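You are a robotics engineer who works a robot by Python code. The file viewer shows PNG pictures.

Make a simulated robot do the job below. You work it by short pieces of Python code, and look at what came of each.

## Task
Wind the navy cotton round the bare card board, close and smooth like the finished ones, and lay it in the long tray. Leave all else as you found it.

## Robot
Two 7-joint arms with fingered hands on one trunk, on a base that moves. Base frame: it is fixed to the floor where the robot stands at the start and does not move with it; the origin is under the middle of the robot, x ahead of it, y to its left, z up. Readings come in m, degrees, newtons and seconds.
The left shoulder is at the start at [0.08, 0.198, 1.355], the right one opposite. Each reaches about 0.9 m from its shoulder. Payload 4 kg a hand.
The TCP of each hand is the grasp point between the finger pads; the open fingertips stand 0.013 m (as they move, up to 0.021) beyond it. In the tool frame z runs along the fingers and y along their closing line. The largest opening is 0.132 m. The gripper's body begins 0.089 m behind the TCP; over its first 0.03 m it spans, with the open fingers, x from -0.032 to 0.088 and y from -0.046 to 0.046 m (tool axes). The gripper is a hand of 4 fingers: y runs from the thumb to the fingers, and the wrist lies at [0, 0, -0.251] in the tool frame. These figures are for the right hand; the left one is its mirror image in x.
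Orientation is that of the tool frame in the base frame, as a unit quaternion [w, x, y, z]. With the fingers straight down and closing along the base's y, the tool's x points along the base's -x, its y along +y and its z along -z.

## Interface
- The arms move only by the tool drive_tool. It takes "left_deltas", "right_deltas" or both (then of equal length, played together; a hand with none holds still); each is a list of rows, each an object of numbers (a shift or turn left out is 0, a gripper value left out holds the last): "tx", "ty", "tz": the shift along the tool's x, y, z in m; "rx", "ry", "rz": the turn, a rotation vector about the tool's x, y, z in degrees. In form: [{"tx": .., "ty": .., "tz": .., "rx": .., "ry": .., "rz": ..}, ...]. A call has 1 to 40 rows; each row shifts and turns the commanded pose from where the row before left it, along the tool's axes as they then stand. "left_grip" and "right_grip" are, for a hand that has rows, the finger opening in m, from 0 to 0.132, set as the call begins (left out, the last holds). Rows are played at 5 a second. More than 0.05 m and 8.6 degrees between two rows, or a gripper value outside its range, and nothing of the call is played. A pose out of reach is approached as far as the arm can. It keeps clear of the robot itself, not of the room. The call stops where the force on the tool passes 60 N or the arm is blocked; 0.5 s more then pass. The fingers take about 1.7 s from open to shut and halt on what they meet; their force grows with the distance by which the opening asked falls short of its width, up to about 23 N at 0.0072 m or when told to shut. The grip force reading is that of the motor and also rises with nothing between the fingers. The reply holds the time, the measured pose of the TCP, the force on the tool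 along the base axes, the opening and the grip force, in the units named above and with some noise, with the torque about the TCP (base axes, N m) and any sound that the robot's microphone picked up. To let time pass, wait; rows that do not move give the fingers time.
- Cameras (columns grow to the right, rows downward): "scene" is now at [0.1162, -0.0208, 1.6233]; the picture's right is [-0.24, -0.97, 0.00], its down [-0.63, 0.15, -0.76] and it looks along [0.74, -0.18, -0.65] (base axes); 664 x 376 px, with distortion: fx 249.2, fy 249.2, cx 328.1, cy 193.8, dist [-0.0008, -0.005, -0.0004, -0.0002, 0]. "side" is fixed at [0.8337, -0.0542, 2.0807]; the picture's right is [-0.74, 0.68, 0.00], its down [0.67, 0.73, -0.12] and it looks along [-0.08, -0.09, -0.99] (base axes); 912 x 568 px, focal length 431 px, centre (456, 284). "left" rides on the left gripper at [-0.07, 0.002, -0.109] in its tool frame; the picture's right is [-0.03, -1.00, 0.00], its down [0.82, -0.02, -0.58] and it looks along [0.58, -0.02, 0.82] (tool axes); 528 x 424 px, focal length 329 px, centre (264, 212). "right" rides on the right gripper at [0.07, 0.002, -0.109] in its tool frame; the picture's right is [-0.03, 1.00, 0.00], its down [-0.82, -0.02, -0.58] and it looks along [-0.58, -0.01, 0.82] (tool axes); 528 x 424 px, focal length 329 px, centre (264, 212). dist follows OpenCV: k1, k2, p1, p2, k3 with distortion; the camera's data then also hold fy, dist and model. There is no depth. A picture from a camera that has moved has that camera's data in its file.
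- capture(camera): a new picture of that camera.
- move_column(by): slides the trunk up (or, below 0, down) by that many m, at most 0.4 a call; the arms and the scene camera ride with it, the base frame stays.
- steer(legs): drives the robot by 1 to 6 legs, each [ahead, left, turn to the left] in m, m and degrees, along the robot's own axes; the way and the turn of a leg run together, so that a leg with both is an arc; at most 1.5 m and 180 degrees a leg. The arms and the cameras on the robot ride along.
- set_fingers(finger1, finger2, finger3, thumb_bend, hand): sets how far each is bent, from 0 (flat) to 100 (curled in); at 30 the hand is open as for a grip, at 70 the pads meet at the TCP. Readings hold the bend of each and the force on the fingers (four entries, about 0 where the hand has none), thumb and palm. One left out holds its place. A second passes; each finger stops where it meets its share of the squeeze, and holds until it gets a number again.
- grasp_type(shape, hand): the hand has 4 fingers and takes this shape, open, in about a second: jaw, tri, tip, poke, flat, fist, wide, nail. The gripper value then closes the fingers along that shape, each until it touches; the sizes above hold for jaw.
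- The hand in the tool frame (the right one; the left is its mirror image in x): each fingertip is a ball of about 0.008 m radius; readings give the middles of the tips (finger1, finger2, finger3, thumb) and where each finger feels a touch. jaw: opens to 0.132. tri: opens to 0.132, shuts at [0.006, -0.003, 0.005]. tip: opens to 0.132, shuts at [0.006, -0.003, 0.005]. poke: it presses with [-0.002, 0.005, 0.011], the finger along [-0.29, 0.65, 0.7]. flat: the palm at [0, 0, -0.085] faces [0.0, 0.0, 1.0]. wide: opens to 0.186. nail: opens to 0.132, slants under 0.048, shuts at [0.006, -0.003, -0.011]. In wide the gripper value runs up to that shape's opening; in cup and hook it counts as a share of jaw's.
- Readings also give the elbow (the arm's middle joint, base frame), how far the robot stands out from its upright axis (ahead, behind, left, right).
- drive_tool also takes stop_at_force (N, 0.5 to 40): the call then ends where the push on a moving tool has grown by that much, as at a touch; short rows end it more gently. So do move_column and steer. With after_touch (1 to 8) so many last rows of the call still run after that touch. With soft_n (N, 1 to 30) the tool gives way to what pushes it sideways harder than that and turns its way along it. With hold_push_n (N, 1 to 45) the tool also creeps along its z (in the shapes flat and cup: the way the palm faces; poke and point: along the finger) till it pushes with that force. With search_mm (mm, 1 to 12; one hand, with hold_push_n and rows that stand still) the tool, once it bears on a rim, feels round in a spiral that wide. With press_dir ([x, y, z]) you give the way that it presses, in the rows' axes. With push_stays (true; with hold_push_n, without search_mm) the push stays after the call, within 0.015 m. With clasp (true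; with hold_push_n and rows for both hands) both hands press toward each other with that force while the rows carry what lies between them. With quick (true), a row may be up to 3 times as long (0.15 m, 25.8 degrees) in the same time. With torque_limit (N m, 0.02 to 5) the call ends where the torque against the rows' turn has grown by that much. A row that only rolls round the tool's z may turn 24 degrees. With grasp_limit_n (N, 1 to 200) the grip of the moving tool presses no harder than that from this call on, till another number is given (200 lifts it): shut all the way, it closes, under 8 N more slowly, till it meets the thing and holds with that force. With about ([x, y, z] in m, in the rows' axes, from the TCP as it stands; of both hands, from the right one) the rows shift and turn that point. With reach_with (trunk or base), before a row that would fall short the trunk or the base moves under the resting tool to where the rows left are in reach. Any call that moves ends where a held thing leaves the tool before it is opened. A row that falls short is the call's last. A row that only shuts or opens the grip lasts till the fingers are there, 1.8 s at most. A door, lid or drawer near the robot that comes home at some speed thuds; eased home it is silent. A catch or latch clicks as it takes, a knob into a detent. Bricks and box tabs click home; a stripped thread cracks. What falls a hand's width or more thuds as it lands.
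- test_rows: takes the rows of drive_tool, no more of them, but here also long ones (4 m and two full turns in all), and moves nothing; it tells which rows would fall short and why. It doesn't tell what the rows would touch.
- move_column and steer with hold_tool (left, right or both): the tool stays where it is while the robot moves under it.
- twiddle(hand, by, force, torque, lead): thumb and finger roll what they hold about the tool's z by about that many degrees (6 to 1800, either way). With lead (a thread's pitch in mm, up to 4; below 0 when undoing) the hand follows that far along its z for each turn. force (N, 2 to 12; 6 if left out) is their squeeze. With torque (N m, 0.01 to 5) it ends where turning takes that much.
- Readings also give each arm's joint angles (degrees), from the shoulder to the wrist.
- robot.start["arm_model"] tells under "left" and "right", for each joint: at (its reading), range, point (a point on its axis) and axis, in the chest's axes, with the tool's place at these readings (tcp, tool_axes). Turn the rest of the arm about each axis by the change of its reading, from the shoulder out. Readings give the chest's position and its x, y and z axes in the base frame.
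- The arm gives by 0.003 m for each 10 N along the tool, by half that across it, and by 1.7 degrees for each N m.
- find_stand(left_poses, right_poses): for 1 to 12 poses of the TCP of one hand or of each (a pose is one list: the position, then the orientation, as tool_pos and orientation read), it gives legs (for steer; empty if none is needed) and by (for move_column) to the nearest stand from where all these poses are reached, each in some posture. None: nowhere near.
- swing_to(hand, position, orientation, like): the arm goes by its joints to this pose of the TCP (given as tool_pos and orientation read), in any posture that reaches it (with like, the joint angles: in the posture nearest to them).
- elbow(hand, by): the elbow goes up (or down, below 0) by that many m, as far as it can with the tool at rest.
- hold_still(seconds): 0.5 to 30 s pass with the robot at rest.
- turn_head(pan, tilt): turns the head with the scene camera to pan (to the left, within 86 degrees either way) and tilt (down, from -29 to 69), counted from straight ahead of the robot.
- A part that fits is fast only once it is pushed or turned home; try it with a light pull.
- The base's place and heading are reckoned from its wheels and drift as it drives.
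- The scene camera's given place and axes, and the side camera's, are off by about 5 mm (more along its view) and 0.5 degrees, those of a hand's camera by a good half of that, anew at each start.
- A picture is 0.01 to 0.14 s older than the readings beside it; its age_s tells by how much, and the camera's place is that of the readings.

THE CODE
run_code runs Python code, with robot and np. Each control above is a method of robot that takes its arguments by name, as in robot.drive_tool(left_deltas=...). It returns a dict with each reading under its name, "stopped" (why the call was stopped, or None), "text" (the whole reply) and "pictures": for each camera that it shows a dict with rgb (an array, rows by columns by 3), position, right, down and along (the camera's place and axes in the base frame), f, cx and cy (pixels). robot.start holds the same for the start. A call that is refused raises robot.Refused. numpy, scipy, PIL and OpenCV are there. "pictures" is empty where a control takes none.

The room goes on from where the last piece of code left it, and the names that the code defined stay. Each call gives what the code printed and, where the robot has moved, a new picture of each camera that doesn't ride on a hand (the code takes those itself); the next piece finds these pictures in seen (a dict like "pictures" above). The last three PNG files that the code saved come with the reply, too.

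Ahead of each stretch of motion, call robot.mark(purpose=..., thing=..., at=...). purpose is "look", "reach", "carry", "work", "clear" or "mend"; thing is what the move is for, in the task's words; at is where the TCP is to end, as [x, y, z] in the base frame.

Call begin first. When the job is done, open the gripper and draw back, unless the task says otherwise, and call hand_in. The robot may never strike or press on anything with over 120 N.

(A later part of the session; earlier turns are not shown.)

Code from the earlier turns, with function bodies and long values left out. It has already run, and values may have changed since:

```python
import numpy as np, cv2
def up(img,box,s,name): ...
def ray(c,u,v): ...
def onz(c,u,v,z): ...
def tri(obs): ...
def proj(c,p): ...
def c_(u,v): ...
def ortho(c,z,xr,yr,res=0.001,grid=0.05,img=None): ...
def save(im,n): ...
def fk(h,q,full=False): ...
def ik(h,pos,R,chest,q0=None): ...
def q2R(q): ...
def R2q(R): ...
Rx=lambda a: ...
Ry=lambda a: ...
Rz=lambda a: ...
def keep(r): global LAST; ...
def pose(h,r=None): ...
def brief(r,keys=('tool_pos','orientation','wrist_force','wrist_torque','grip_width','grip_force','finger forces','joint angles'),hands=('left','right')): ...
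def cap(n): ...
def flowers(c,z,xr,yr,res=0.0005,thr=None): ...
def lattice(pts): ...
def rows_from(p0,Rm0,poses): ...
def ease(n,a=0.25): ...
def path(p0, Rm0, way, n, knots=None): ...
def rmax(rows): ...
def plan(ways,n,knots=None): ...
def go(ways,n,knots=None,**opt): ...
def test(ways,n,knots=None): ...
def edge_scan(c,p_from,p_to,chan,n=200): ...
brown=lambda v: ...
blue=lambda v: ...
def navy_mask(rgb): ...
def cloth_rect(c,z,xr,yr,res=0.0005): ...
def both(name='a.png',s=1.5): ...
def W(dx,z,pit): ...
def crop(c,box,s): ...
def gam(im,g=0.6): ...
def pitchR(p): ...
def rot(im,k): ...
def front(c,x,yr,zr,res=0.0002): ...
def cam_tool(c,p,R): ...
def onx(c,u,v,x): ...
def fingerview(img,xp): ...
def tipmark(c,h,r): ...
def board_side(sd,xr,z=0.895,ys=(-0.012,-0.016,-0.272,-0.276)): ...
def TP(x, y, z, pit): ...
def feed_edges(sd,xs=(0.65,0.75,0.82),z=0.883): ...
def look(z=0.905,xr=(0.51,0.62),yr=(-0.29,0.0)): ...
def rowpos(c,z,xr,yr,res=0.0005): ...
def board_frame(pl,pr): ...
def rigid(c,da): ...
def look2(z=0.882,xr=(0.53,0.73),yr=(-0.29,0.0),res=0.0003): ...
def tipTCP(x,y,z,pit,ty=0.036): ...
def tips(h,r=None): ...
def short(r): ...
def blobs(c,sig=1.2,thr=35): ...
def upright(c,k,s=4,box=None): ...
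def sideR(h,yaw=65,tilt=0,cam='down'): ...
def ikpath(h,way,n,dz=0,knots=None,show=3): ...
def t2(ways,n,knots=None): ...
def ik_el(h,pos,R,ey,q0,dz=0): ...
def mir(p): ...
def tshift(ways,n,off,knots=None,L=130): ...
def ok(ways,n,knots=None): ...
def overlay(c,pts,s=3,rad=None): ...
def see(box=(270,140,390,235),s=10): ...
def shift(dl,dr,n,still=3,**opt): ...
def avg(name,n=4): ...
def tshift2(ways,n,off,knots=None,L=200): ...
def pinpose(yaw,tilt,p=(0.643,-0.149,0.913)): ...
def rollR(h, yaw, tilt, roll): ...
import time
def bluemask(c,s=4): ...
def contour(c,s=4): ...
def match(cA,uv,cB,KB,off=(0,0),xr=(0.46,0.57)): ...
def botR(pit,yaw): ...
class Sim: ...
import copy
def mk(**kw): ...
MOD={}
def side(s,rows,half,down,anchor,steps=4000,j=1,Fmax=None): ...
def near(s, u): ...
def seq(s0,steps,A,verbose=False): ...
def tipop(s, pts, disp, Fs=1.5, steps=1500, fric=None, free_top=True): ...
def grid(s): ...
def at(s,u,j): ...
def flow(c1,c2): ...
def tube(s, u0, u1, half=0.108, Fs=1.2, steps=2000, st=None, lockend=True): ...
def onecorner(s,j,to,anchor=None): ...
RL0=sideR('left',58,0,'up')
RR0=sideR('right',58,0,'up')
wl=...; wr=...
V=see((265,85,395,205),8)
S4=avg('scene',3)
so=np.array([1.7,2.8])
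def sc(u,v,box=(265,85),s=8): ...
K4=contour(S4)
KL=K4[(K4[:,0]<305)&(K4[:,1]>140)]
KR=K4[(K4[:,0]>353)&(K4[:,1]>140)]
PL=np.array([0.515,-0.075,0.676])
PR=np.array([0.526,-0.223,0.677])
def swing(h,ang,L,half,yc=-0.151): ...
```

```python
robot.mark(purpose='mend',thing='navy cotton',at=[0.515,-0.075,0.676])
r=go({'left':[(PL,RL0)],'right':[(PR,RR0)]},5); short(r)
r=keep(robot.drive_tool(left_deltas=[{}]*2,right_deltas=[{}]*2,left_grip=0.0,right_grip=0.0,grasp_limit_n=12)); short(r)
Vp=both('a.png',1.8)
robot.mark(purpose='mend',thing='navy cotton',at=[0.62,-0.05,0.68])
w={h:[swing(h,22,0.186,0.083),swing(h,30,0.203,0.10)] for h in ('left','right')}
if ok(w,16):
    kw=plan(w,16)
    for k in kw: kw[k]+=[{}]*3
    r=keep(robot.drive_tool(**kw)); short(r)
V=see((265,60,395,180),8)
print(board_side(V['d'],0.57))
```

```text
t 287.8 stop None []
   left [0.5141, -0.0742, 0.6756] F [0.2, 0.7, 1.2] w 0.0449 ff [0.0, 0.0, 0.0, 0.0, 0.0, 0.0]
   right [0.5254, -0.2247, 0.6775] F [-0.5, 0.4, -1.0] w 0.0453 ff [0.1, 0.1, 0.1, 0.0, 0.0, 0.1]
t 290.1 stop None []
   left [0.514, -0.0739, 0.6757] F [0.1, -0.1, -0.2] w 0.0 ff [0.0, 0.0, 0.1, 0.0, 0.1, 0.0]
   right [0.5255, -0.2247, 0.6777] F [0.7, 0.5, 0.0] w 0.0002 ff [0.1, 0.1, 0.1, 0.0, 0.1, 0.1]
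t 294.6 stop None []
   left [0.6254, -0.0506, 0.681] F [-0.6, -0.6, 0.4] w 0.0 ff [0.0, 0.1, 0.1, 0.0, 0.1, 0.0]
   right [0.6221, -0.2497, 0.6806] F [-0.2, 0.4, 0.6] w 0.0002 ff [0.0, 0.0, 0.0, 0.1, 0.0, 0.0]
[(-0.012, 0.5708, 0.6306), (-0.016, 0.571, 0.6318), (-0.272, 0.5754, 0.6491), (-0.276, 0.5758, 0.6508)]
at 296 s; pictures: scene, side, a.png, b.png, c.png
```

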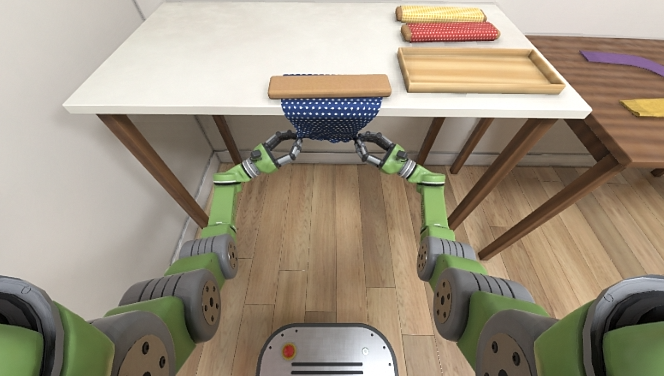

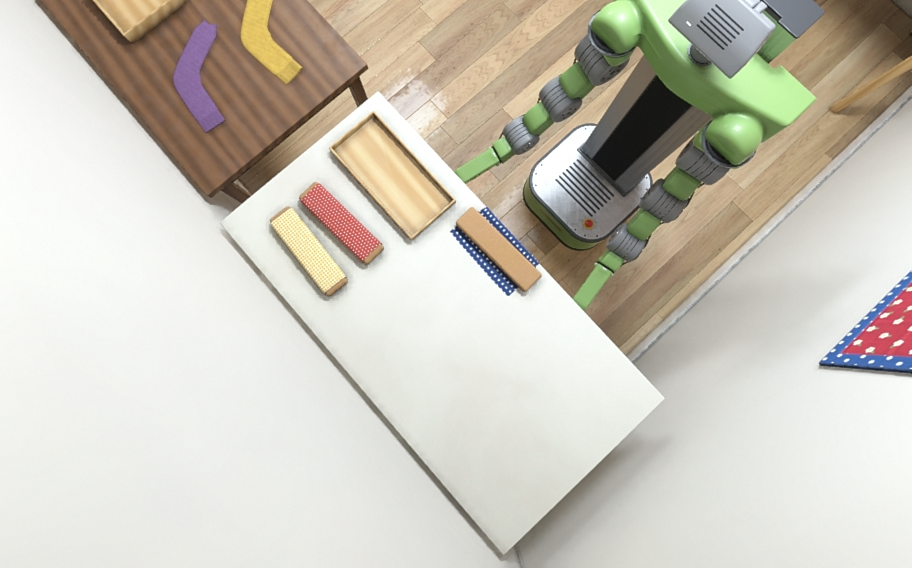

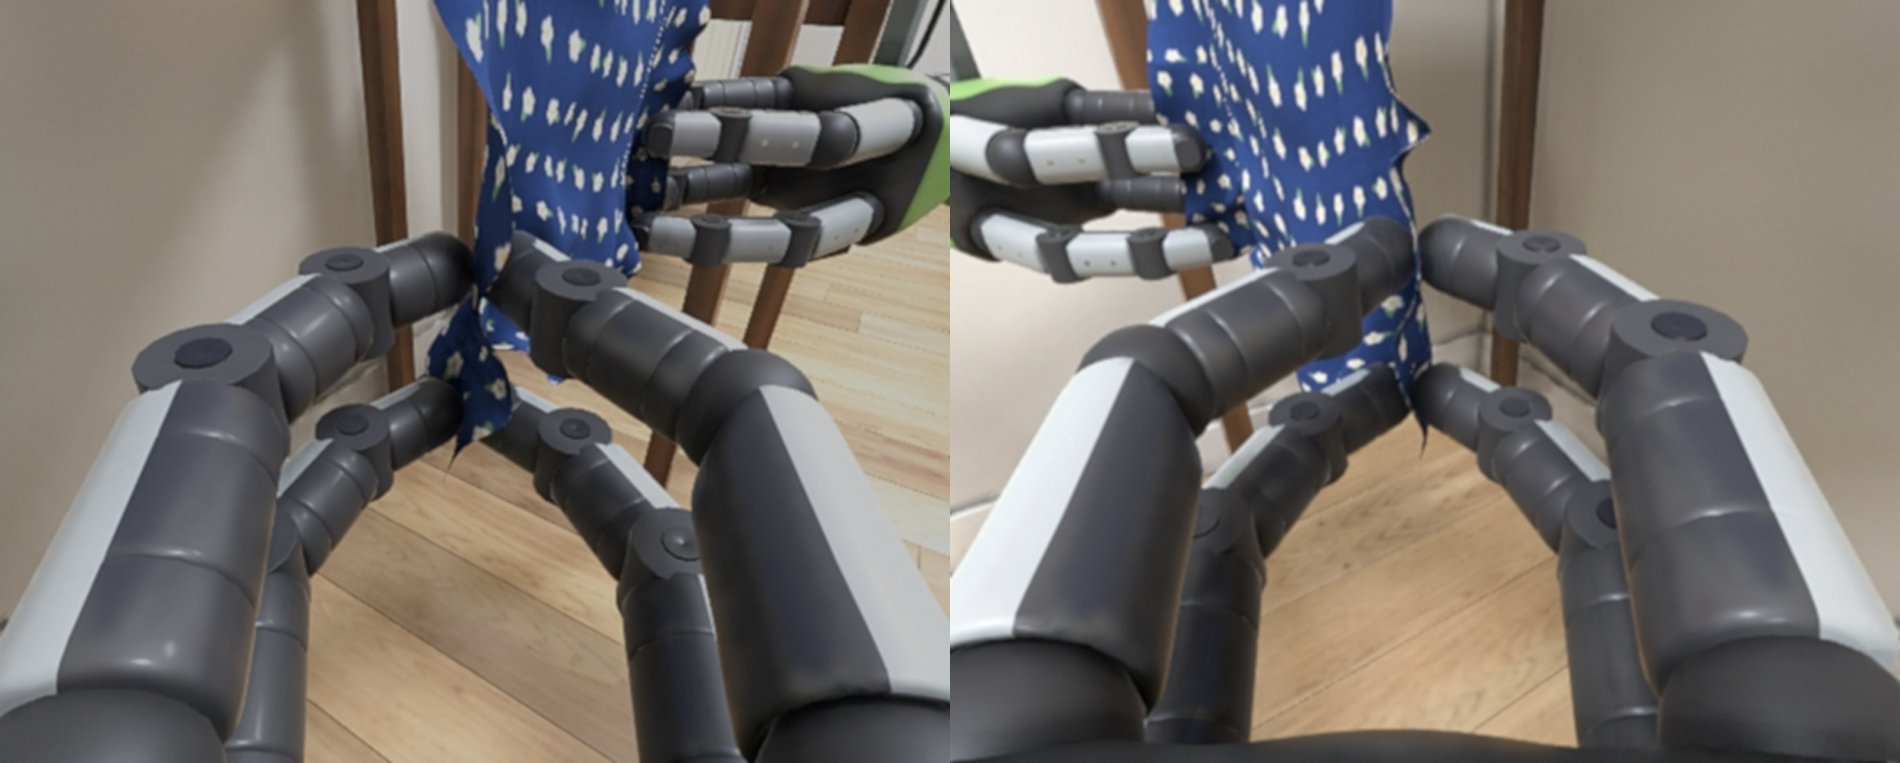

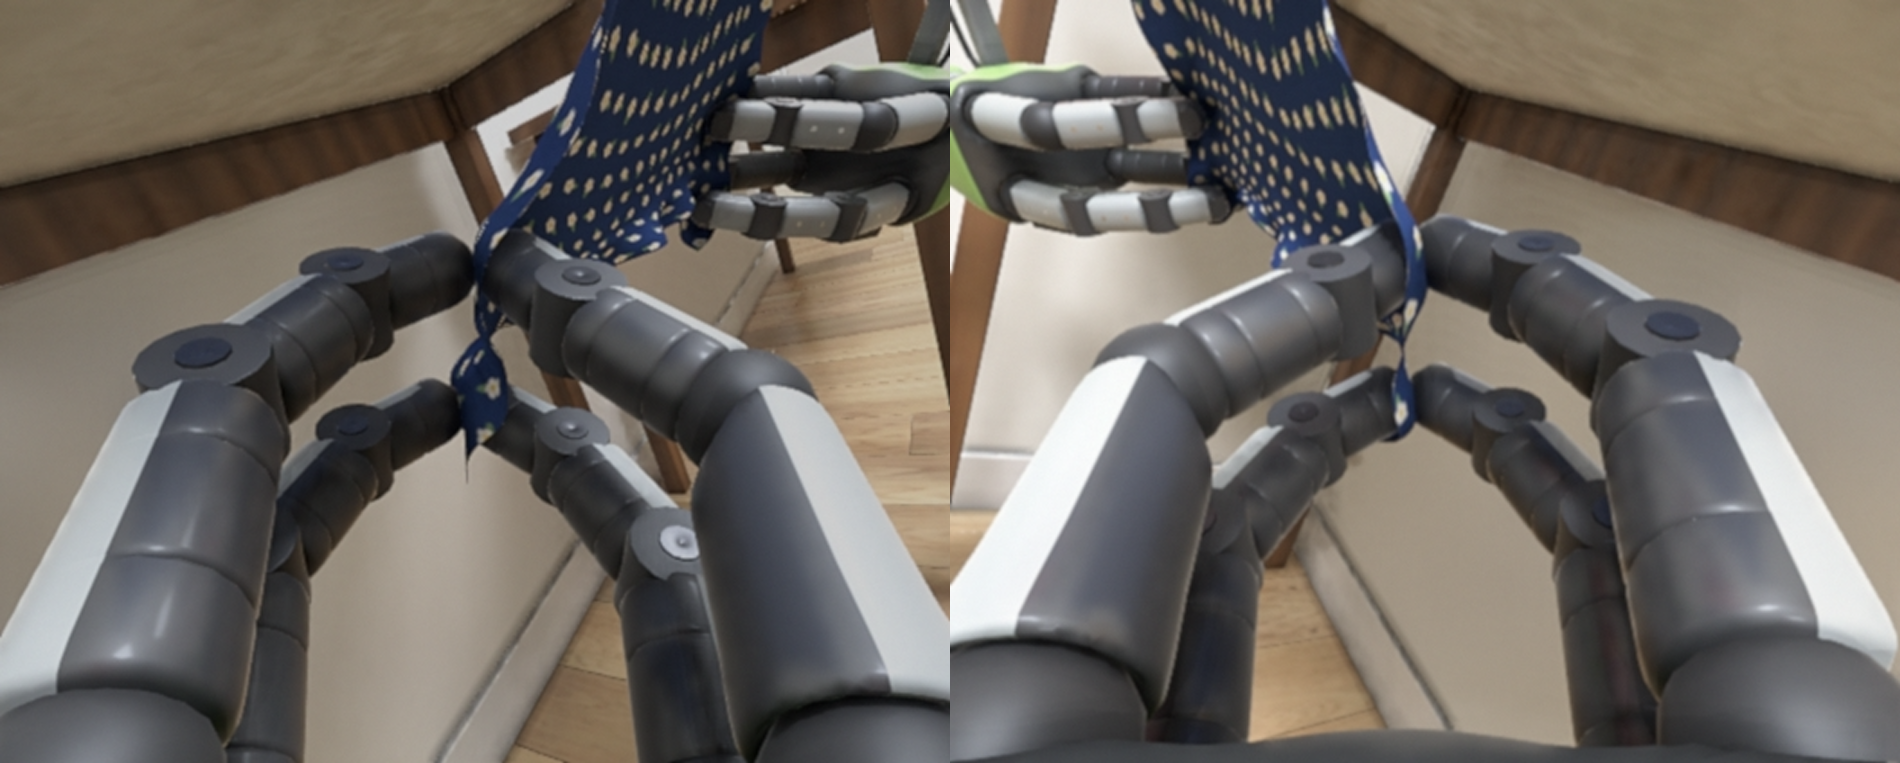

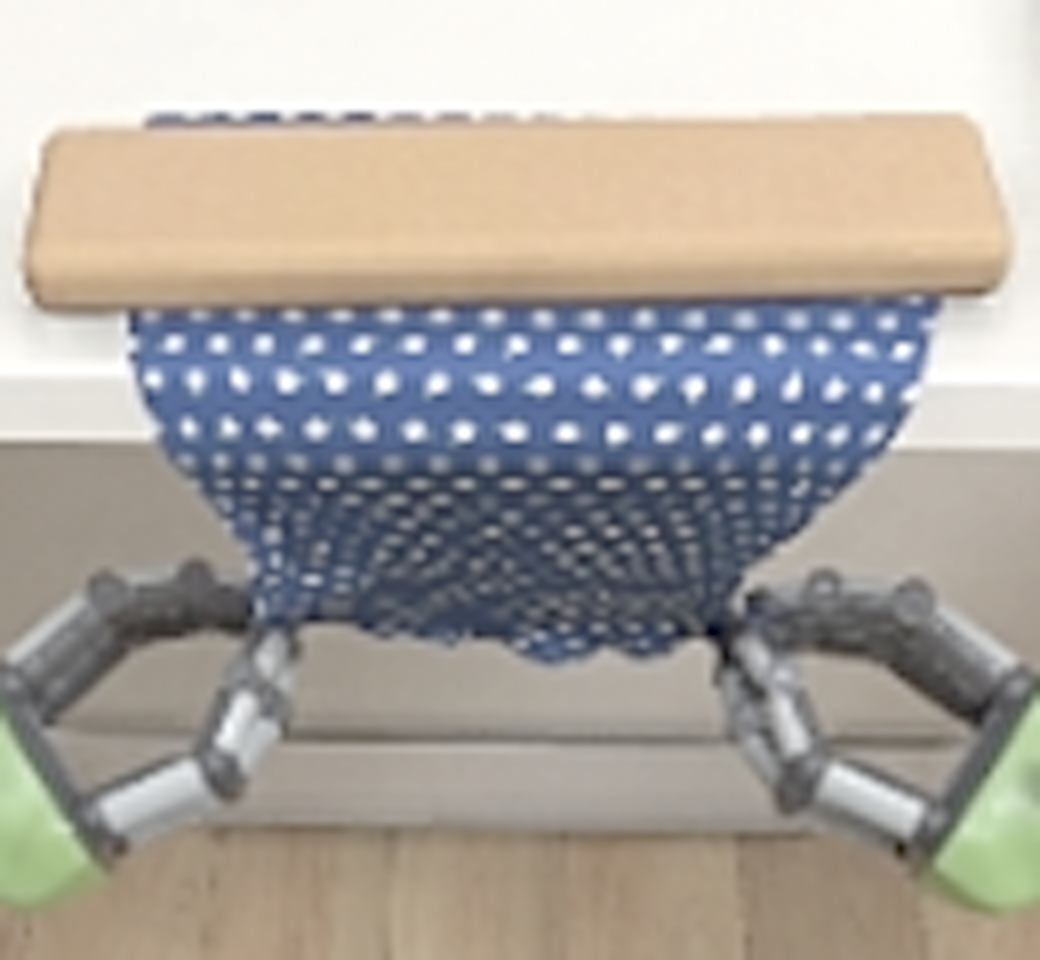

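```python
robot.mark(purpose='mend',thing='navy cotton',at=[0.625,-0.038,0.681])
r=shift([0,0.012,0],[0,-0.013,0],8); short(r)
V=see((265,60,395,180),8)
save(gam(ortho(V['d'],0.885,(0.48,0.72),(-0.36,0.04),res=0.0004,grid=0.02)),'a.png')
```

```text
t 298.8 stop None []
   left [0.6246, -0.0406, 0.6804] F [0.1, -2.5, -0.6] w 0.0 ff [0.0, 0.1, 0.1, 0.0, 0.0, 0.0]
   right [0.6236, -0.2617, 0.6797] F [-0.1, 1.7, 0.2] w 0.0002 ff [0.1, 0.0, 0.0, 0.0, 0.0, 0.0]
at 300 s; pictures: scene, side, b.png, c.png, a.png
```

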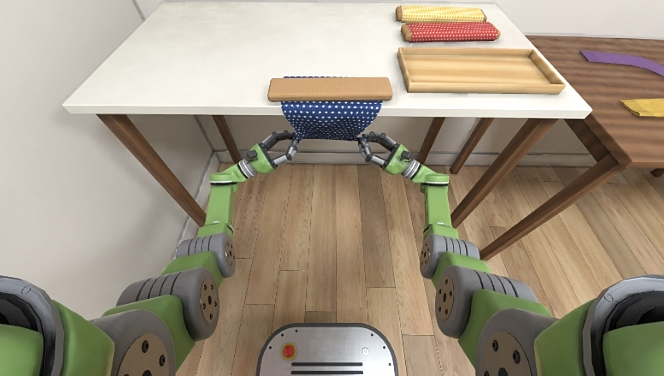

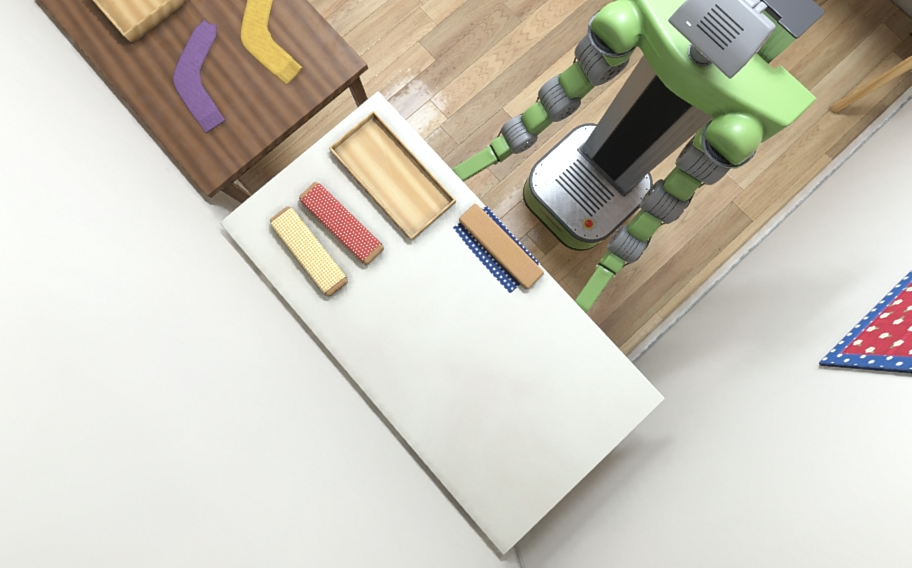

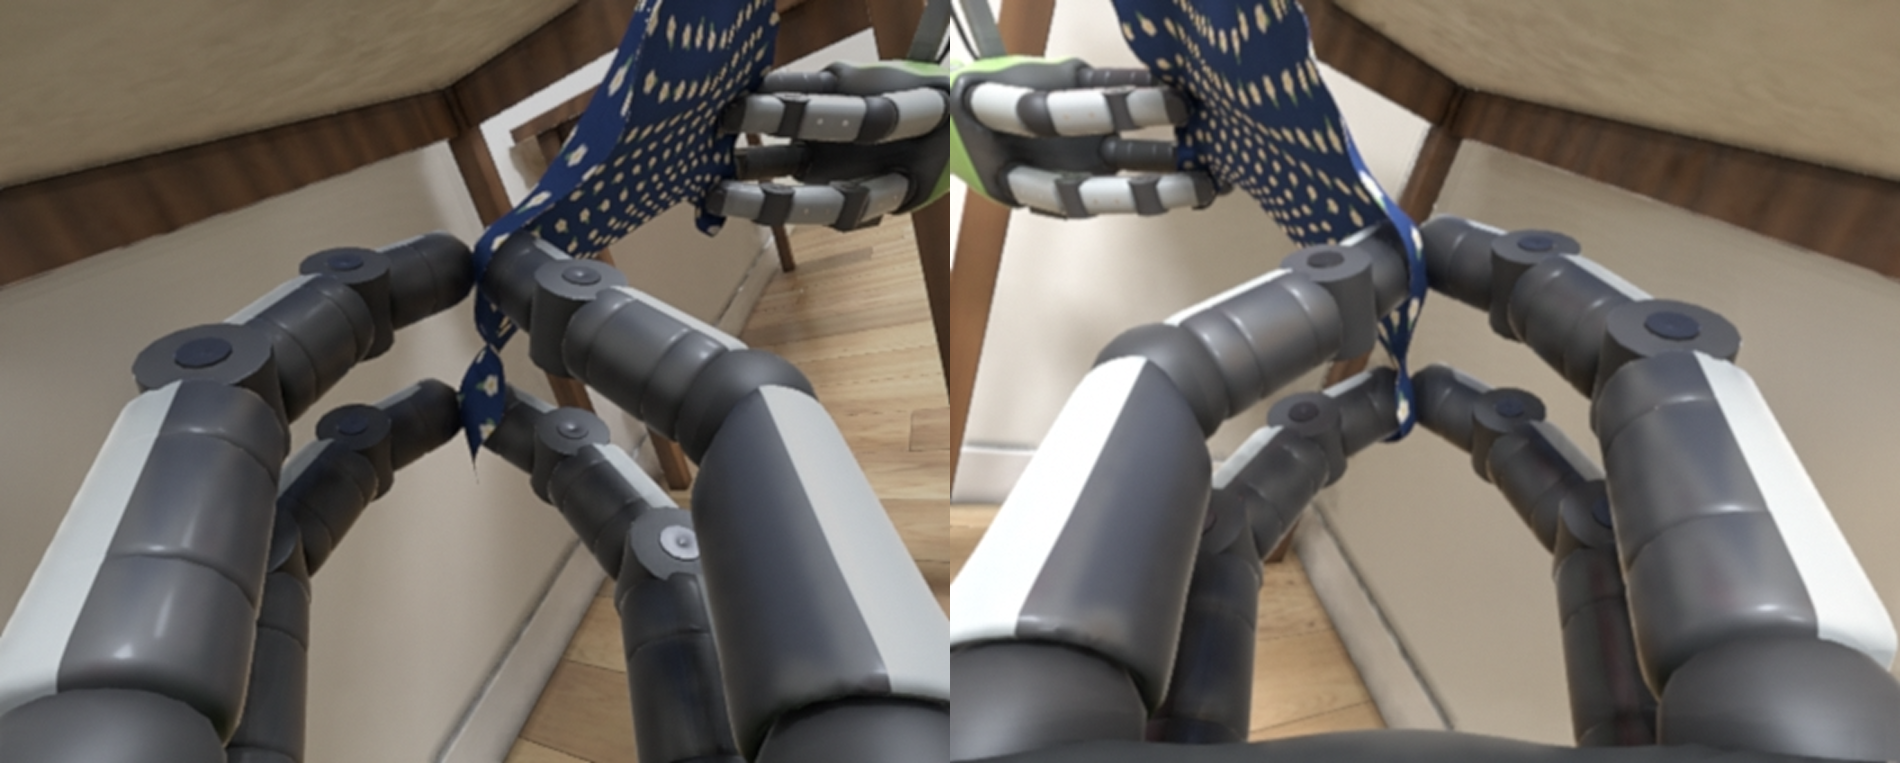

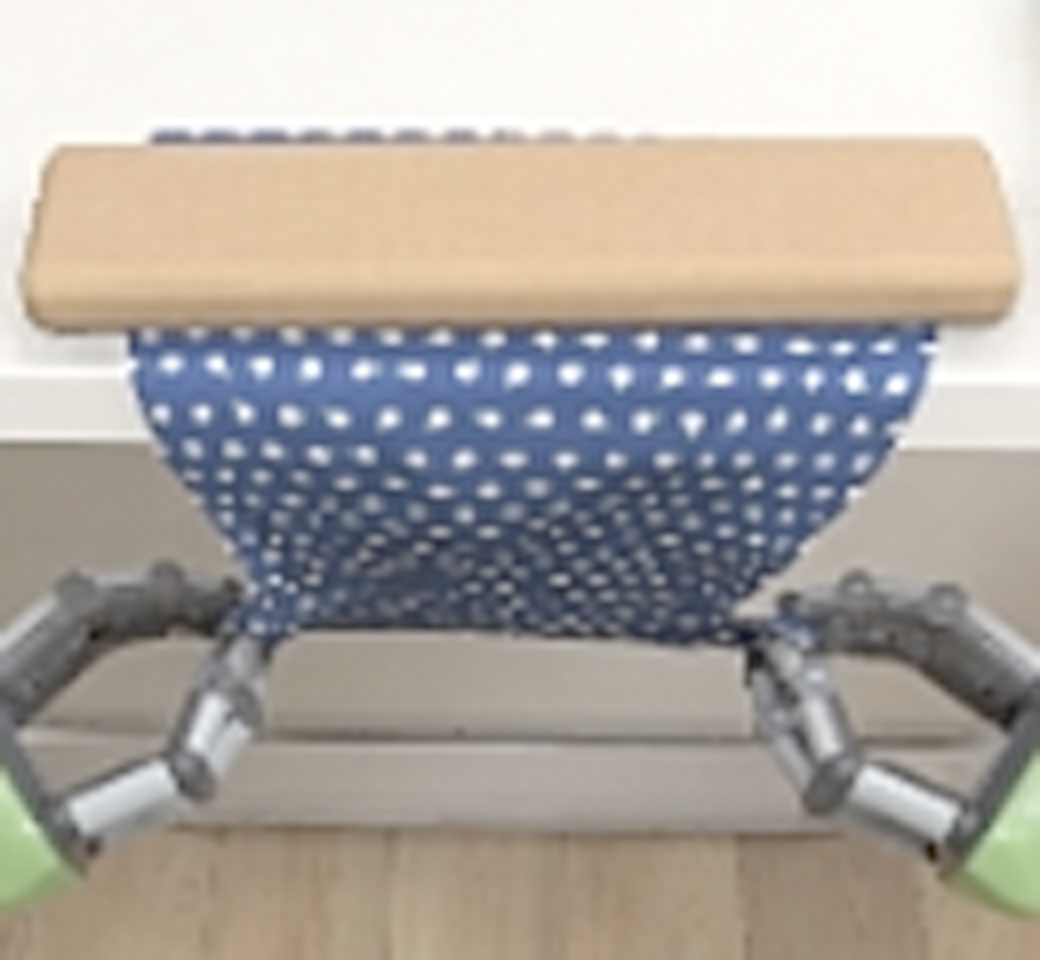

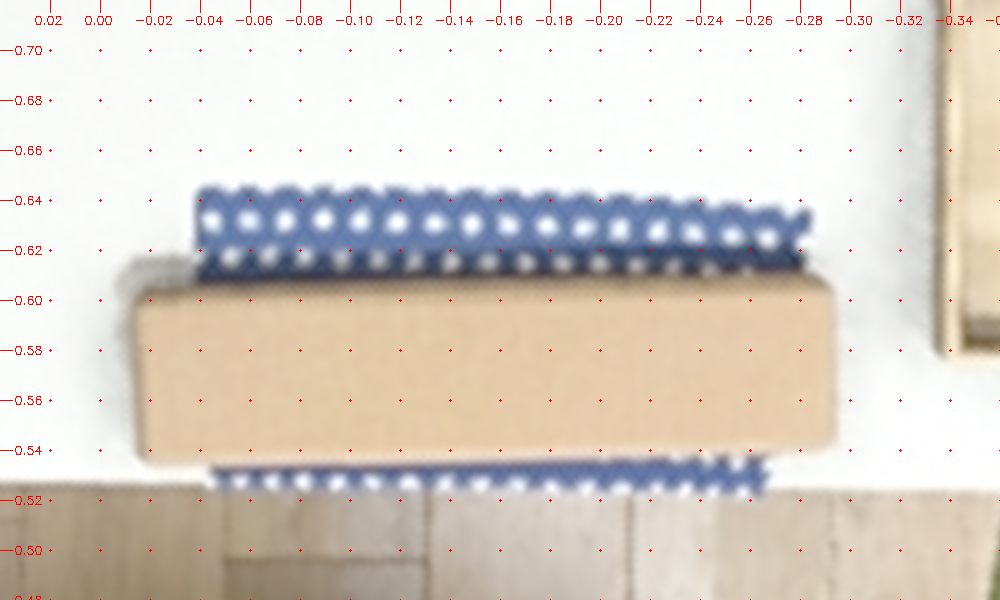

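```python
robot.mark(purpose='clear',thing='navy cotton',at=[0.50,-0.01,0.67])
w={h:[swing(h,14,0.197,0.105),swing(h,0,0.193,0.105)] for h in ('left','right')}
if ok(w,9):
    r=go(w,9); short(r)
    r=keep(robot.drive_tool(left_deltas=[{}]*2,right_deltas=[{}]*2,left_grip=0.045,right_grip=0.045)); short(r)
    r=go({'left':[(np.array([0.50,-0.008,0.665]),RL0)],'right':[(np.array([0.50,-0.294,0.665]),RR0)]},5); short(r)
V=see((265,85,395,205),8)
S5=avg('scene',3)
save(np.hstack([front(c,0.518,(-0.29,-0.01),(0.60,0.92),0.0003) for c in (S4,S5)]),'a.png')
```

```text
t 302.6 stop None []
   left [0.522, -0.0443, 0.6632] F [-0.1, -1.4, -0.8] w 0.0 ff [0.1, 0.0, 0.0, 0.0, 0.0, 0.0]
   right [0.5206, -0.2596, 0.6636] F [0.3, 0.8, 0.5] w 0.0002 ff [0.1, 0.0, 0.0, 0.0, 0.0, 0.0]
t 303.8 stop None []
   left [0.5216, -0.0443, 0.6636] F [-0.2, -0.1, 0.3] w 0.0451 ff [0.0, 0.0, 0.0, 0.1, 0.0, 0.0]
   right [0.5208, -0.2596, 0.6638] F [0.4, -0.8, -0.5] w 0.0456 ff [0.0, 0.0, 0.0, 0.1, 0.1, 0.0]
t 305.4 stop None []
   left [0.4995, -0.0091, 0.6658] F [0.3, 1.3, -0.5] w 0.0451 ff [0.1, 0.1, 0.0, 0.0, 0.1, 0.0]
   right [0.5001, -0.2916, 0.6646] F [0.2, -0.8, -0.3] w 0.0454 ff [0.0, 0.0, 0.0, 0.0, 0.1, 0.1]
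at 307 s; pictures: scene, side, b.png, c.png, a.png
```

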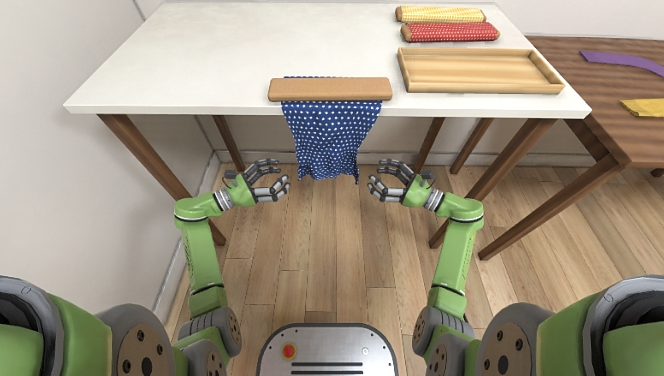

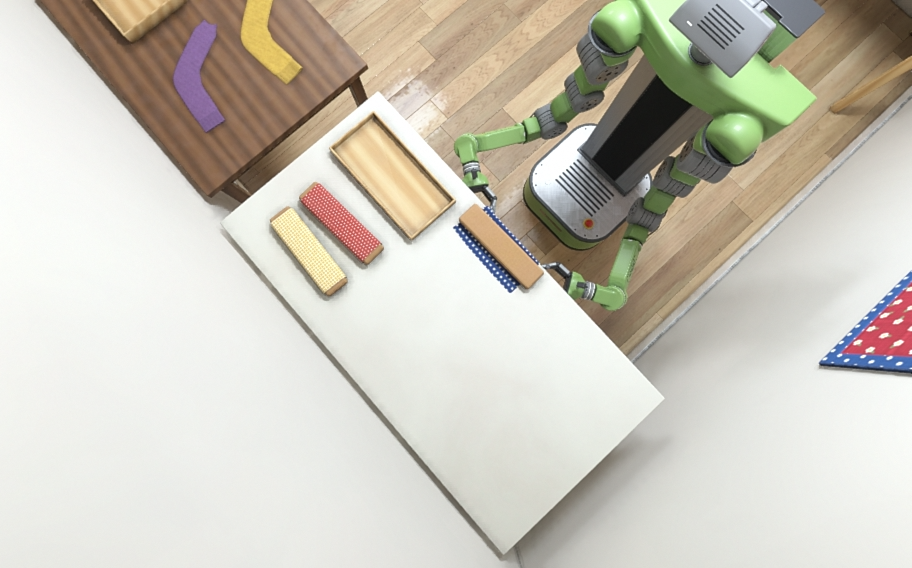

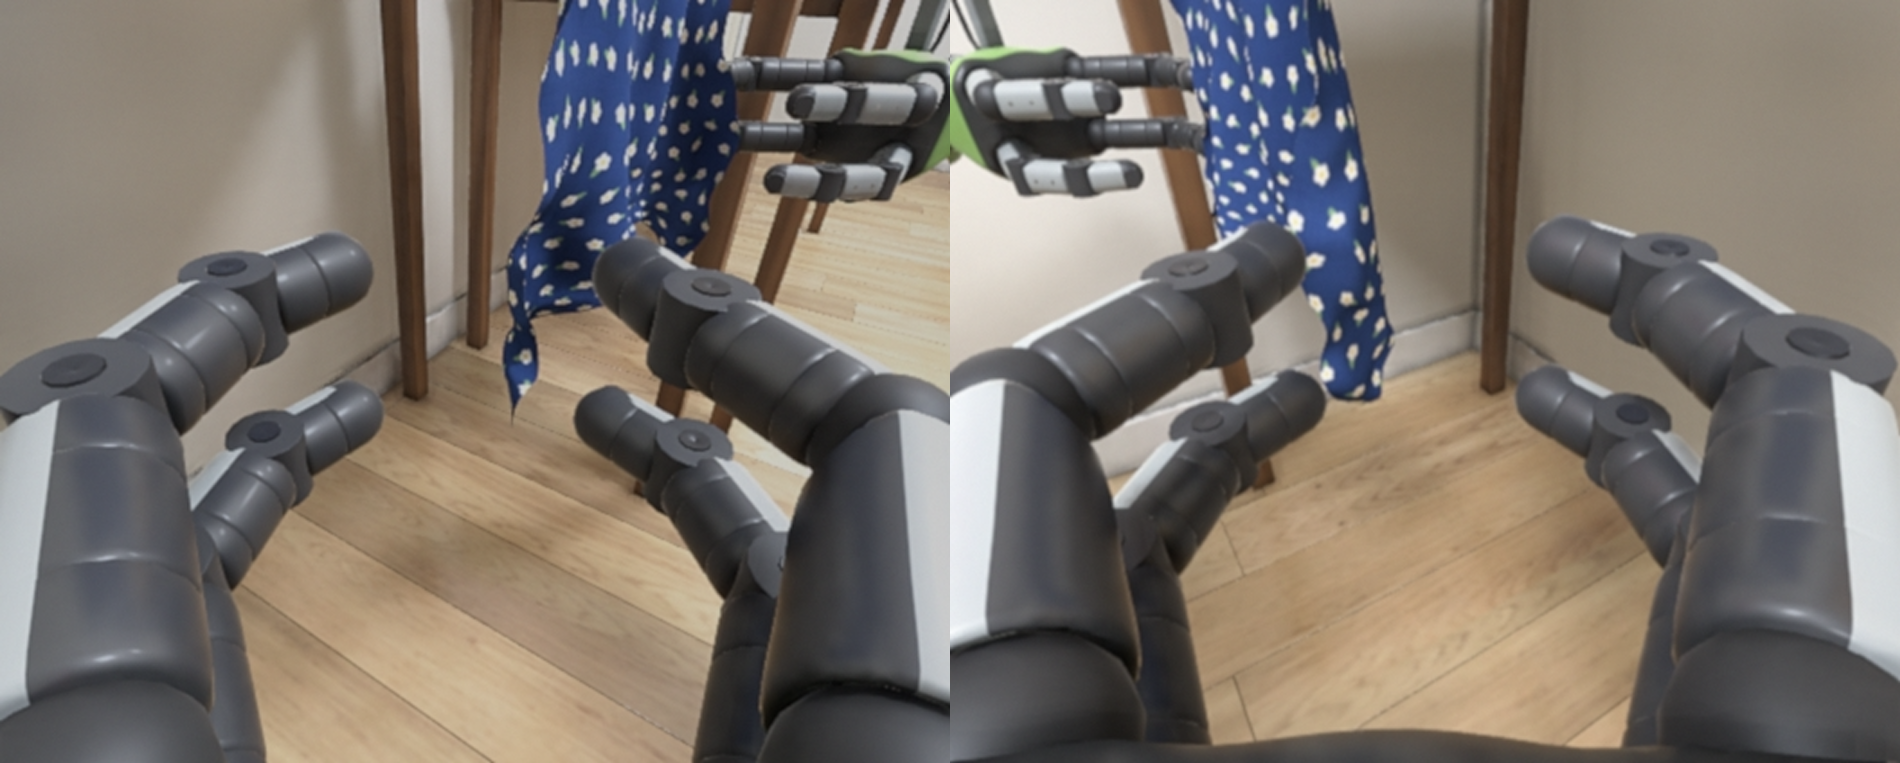

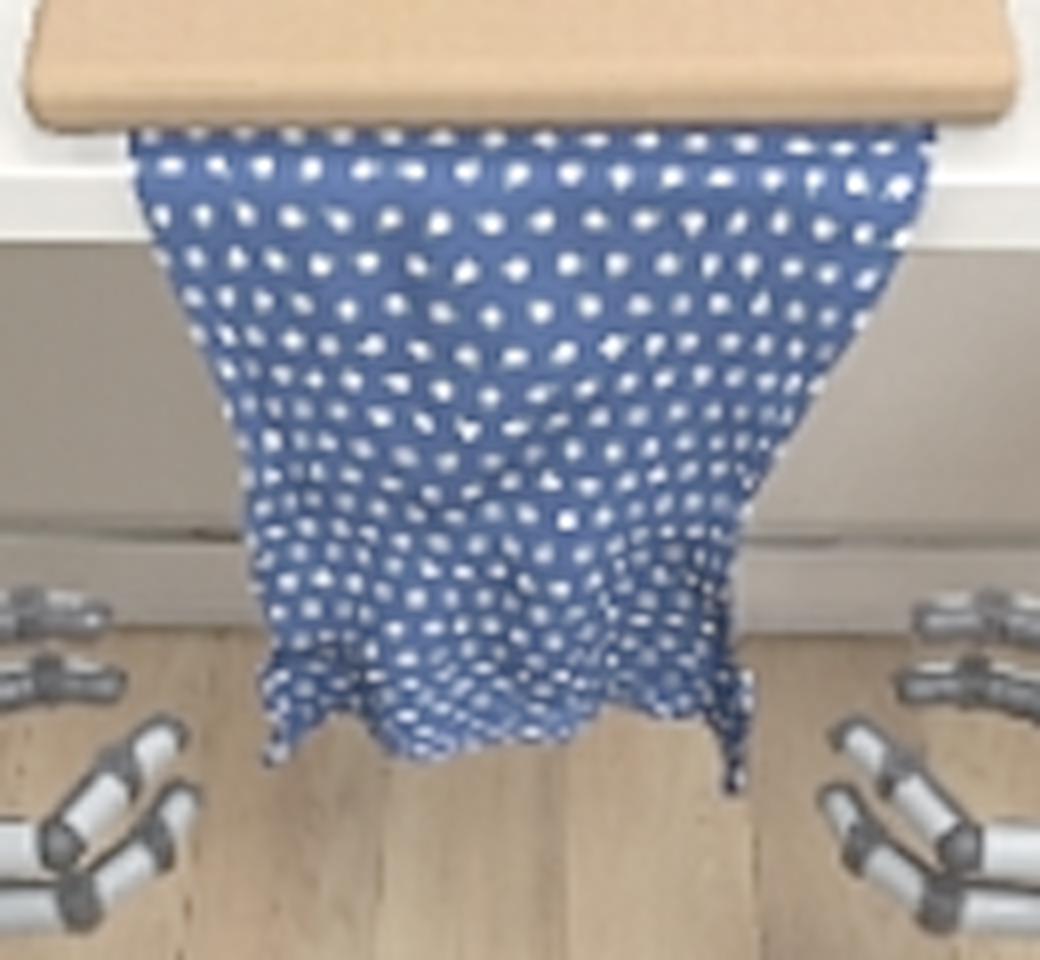

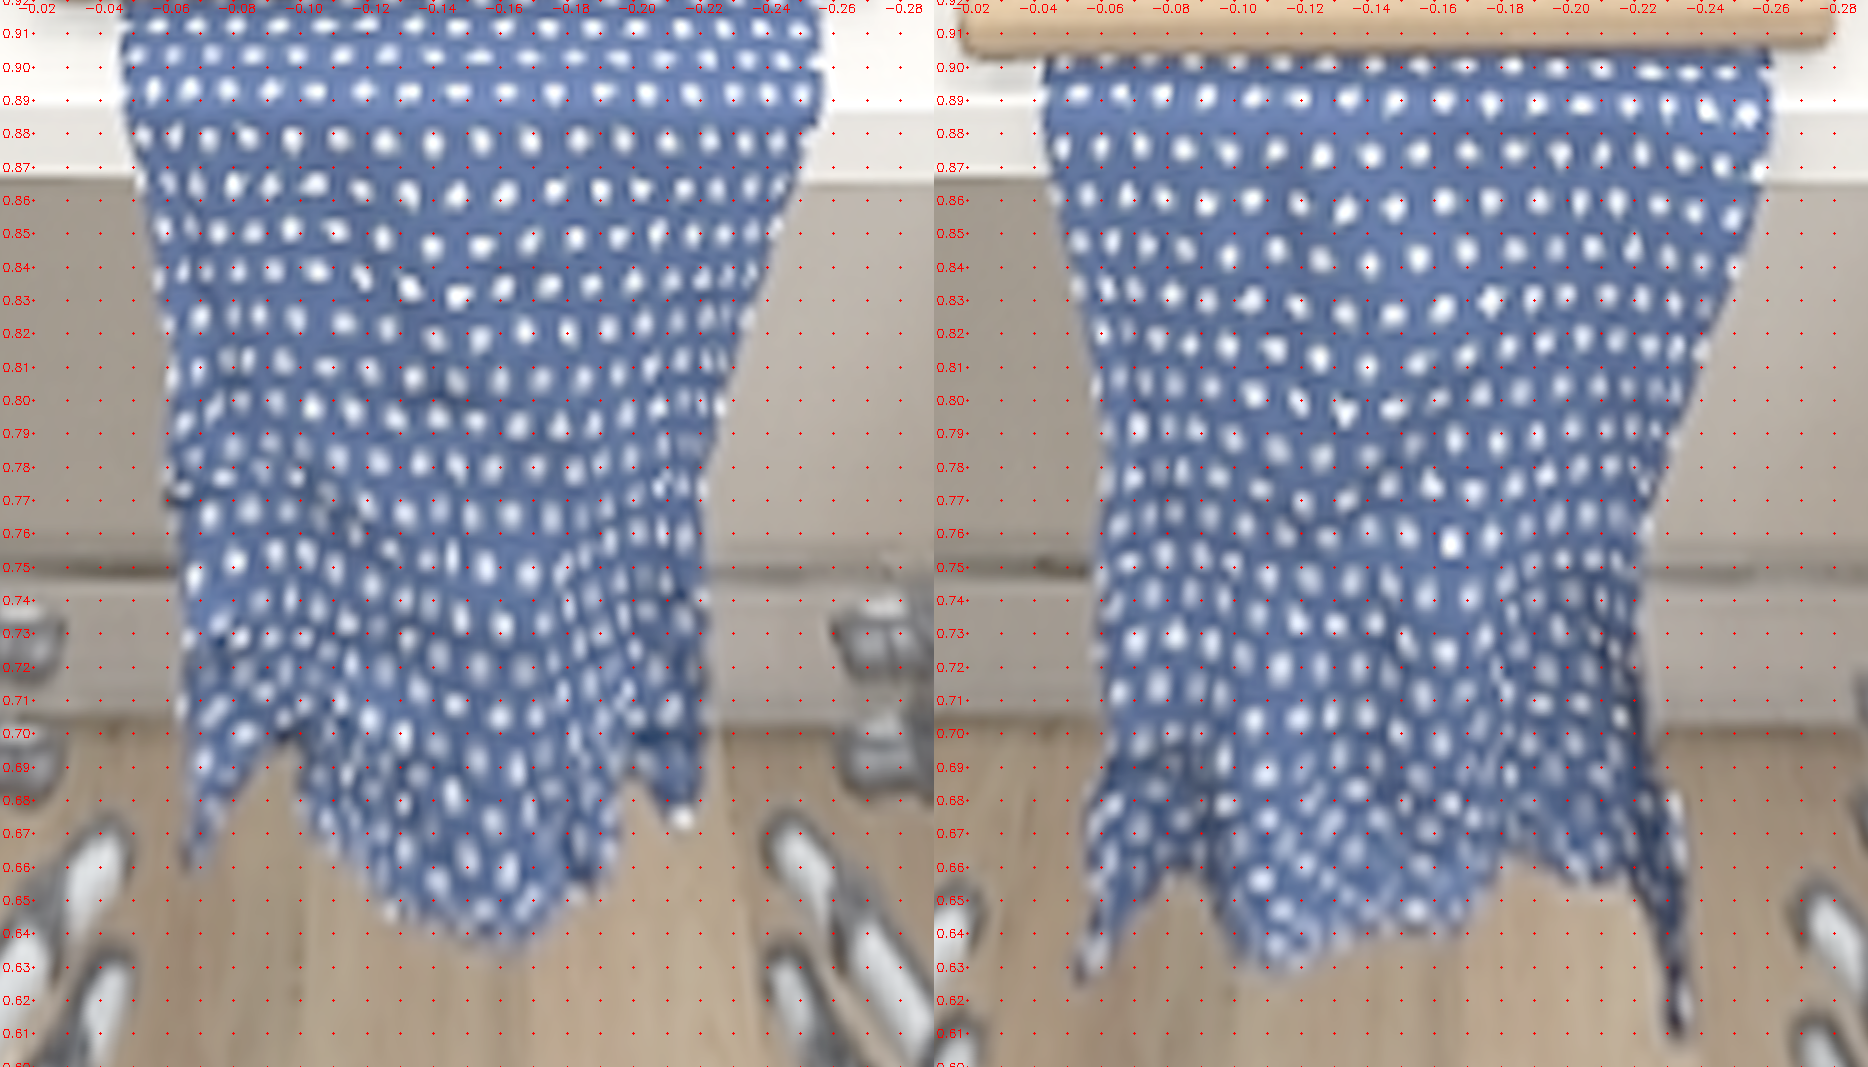

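```python
def draw(s,holds,dist,Fb,u_board,steps=12000,Fs=3.0,back=0.25):
    # cloth pulled toward -x by its far end; board band fixed at u_board..u_board+0.07
    h=np.array(holds);A=s.X[h].copy();N=len(s.X);V=np.zeros_like(s.X);m=8*s.k.max()*0.6;e0,e1=s.E.T;kt=s.k.max()*2;mx=0
    for t in range(steps+600):
        D=s.X[e1]-s.X[e0];L=np.hypot(D[:,0],D[:,1])+1e-9
        s.r=np.clip(np.clip(s.r,L-s.ft/s.k,L+s.fc/s.k),0.15*s.L0,s.L0)
        f=(s.k*(L-s.r)/L)[:,None]*D
        F=np.stack([np.bincount(e0,f[:,c],N)-np.bincount(e1,f[:,c],N) for c in(0,1)],1)
        if t<steps:
            A[:,0]-=dist/steps;q=kt*(A-s.X[h]);np.add.at(F,h,q);mx=max(mx,-q[:,0].sum())
        wgt=np.clip((s.X[:,0]-u_board)/0.008+.5,0,1)*np.clip((u_board+0.07-s.X[:,0])/0.008+.5,0,1);fr=wgt/max(wgt.sum(),1)*Fb
        V=V+F/m;V-=0.05*(V-V.mean(0))+0.002*V;n=np.linalg.norm(V,axis=1)+1e-12;V*=np.maximum(0,1-fr/m/n)[:,None]
        s.X+=V
    return round(mx,1)
t0=time.time();ims=[]
base=copy.deepcopy(MOD['xb']);side(base,[21,23],0.106,0.03,0.9);print('now',base.stats());ims.append(base.img())
wide=seq(base,[(20,.106,.01),(16,.106,.01),(12,.106,.01)],0.9);print('wide',wide.stats());ims.append(wide.img())
for nm,s0 in (('now',base),('wide',wide)):
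    for Fb,cols in ((2.5,(3,11)),(2.5,(1,3,11,13))):
        s=copy.deepcopy(s0);x0=s.X[0,0];F=draw(s,s.I[1,list(cols)],0.30,Fb,x0+0.035);print(nm,Fb,cols,s.stats(),'top w',np.round((grid(s)[[0,2,4,6],-1,1]-grid(s)[[0,2,4,6],0,1])*1000),F);ims.append(s.img())
save(np.hstack(ims),'a.png');print(time.time()-t0)
```

```text
now area 0.69  widths [218 186 162 154 189 219]  lengths [363 362 362 362 363]
wide area 0.69  widths [220 217 205 197 212 204]  lengths [344 330 321 330 344]
now 2.5 (3, 11) area 0.64  widths [191 169 151 150 175 209]  lengths [373 382 380 382 373] top w [234. 212. 196. 196.] 2.6
now 2.5 (1, 3, 11, 13) area 0.68  widths [205 176 154 150 174 210]  lengths [382 381 382 381 382] top w [240. 228. 226. 218.] 2.6
wide 2.5 (3, 11) area 0.70  widths [195 187 183 186 203 211]  lengths [375 382 380 382 375] top w [234. 214. 198. 199.] 2.6
wide 2.5 (1, 3, 11, 13) area 0.74  widths [210 198 189 190 202 211]  lengths [385 382 381 382 385] top w [240. 230. 229. 220.] 2.6
13.877963542938232
at 307 s; pictures: a.png
```

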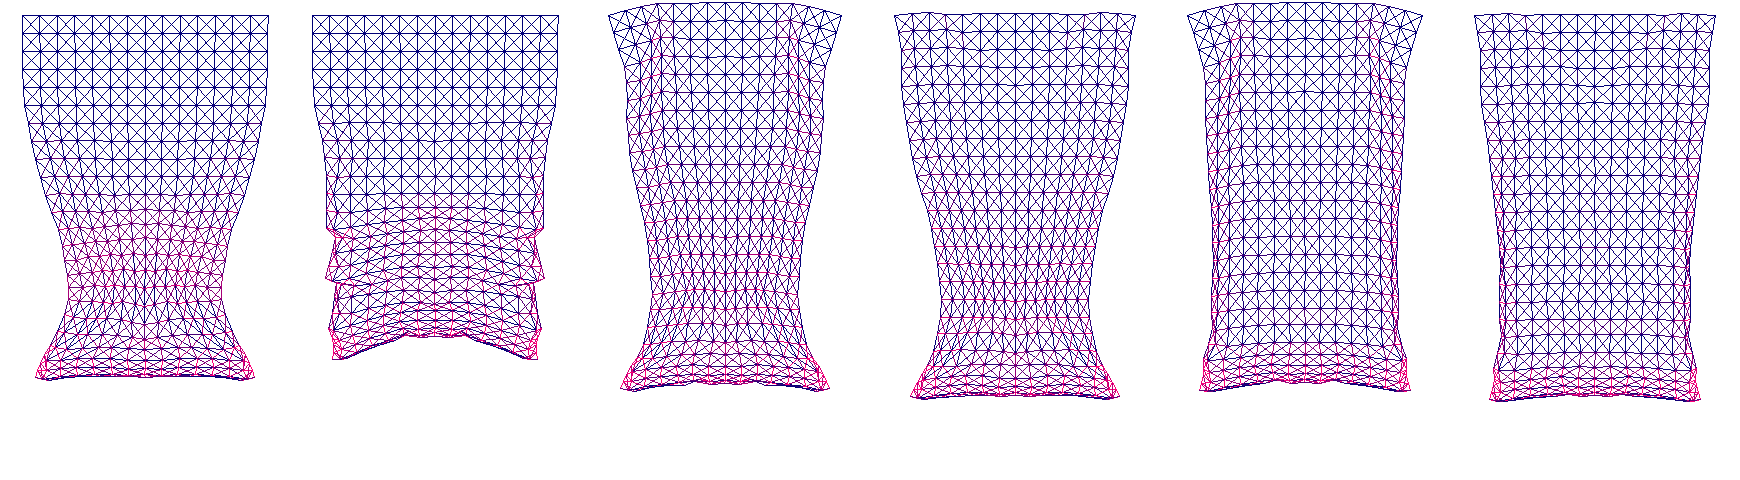

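```python
def mir2(p,yc=-0.149): return np.array([p[0],2*yc-p[1],p[2]])
res={}
for tl in (15,25):
  for zz in (0.68,0.72):
    pts=[((0.47,-0.005,0.665),(40,tl/2,90)),((0.445,-0.03,zz-0.01),(10,tl,90)),((0.44,-0.06,zz),(-8,tl,80)),((0.44,-0.065,zz),(-8,8,30)),((0.44,-0.065,zz),(0,0,0))]
    w={'left':[(np.array(p),rollR('left',*a)) for p,a in pts],'right':[(mir2(p),rollR('right',*a)) for p,a in pts]}
    print(tl,zz,ok(w,26),[tuple(np.round(rmax(v),3)) for v in plan(w,26).values()]);res[(tl,zz)]=w
ikpath('left',res[(25,0.68)]['left'],26,show=3)
```

```text
15 0.68 True [(np.float64(0.016), np.float64(7.396)), (np.float64(0.016), np.float64(7.395))]
["left hand would fall short: row 10 (row 10: the arm can't take that pose from this posture; short by 0.009 m and 5.0 degrees; another posture of the arm reaches the last pose; with reach_with the robot looks for a place from which the rows are in reach)", "right hand would fall short: row 10 (row 10: the arm can't take that pose from this posture; short by 0.009 m and 5.0 degrees; another posture of the arm reaches the last pose; with reach_with the robot looks for a place from which the rows are in reach)"]
15 0.72 False [(np.float64(0.017), np.float64(7.396)), (np.float64(0.017), np.float64(7.395))]
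['left hand would fall short: row 15, 16 (row 15: the arm would meet the other arm; short by 0.001 m and 7.0 degrees; another posture of the arm reaches the last pose; with reach_with the robot looks for a place from which the rows are in reach)']
25 0.68 False [(np.float64(0.017), np.float64(7.611)), (np.float64(0.017), np.float64(7.61))]
['left hand would fall short: row 18 (row 18: the arm would meet the other arm; short by 0.0 m and 4.0 degrees; another posture of the arm reaches the last pose; with reach_with the robot looks for a place from which the rows are in reach)', 'right hand would fall short: row 17 (row 17: the arm would meet the other arm; short by 0.0 m and 4.0 degrees; another posture of the arm reaches the last pose; with reach_with the robot looks for a place from which the rows are in reach)']
25 0.72 False [(np.float64(0.018), np.float64(7.611)), (np.float64(0.018), np.float64(7.61))]
left start [  24.   -3.   19.   81. -121.   99.  157.] 0.0
   0 [ 0.497 -0.008  0.666] [  24.   -4.   19.   82. -120.   97.  157.] 0.0 0.0
   3 [ 0.481 -0.005  0.665] [  24.  -13.   18.   88. -108.   85.  156.] 0.0 0.0
   6 [ 0.46  -0.008  0.666] [ 16. -24.  14.  94. -80.  59. 143.] 0.0 0.0
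   9 [ 0.445 -0.031  0.67 ] [-12. -26.   9.  95.  -6.  42.  74.] 0.0 0.0
   12 [ 0.44  -0.061  0.68 ] [-38. -23.  14.  92.  38.  64.  27.] 0.0 0.0
   15 [ 0.44  -0.064  0.68 ] [-41. -26.  17.  97.  53.  62.  37.] 0.0 0.0
   18 [ 0.44  -0.065  0.68 ] [-41. -30.  19. 104.  67.  57.  48.] 0.0 0.0
   21 [ 0.44  -0.065  0.68 ] [-38. -33.  20. 109.  81.  48.  58.] 0.0 0.0
   24 [ 0.44  -0.065  0.68 ] [-35. -35.  21. 112.  90.  42.  64.] 0.0 0.0
   25 [ 0.44  -0.065  0.68 ] [-34. -35.  21. 112.  91.  41.  65.] 0.0 0.0
at 307 s; pictures: scene, side
```

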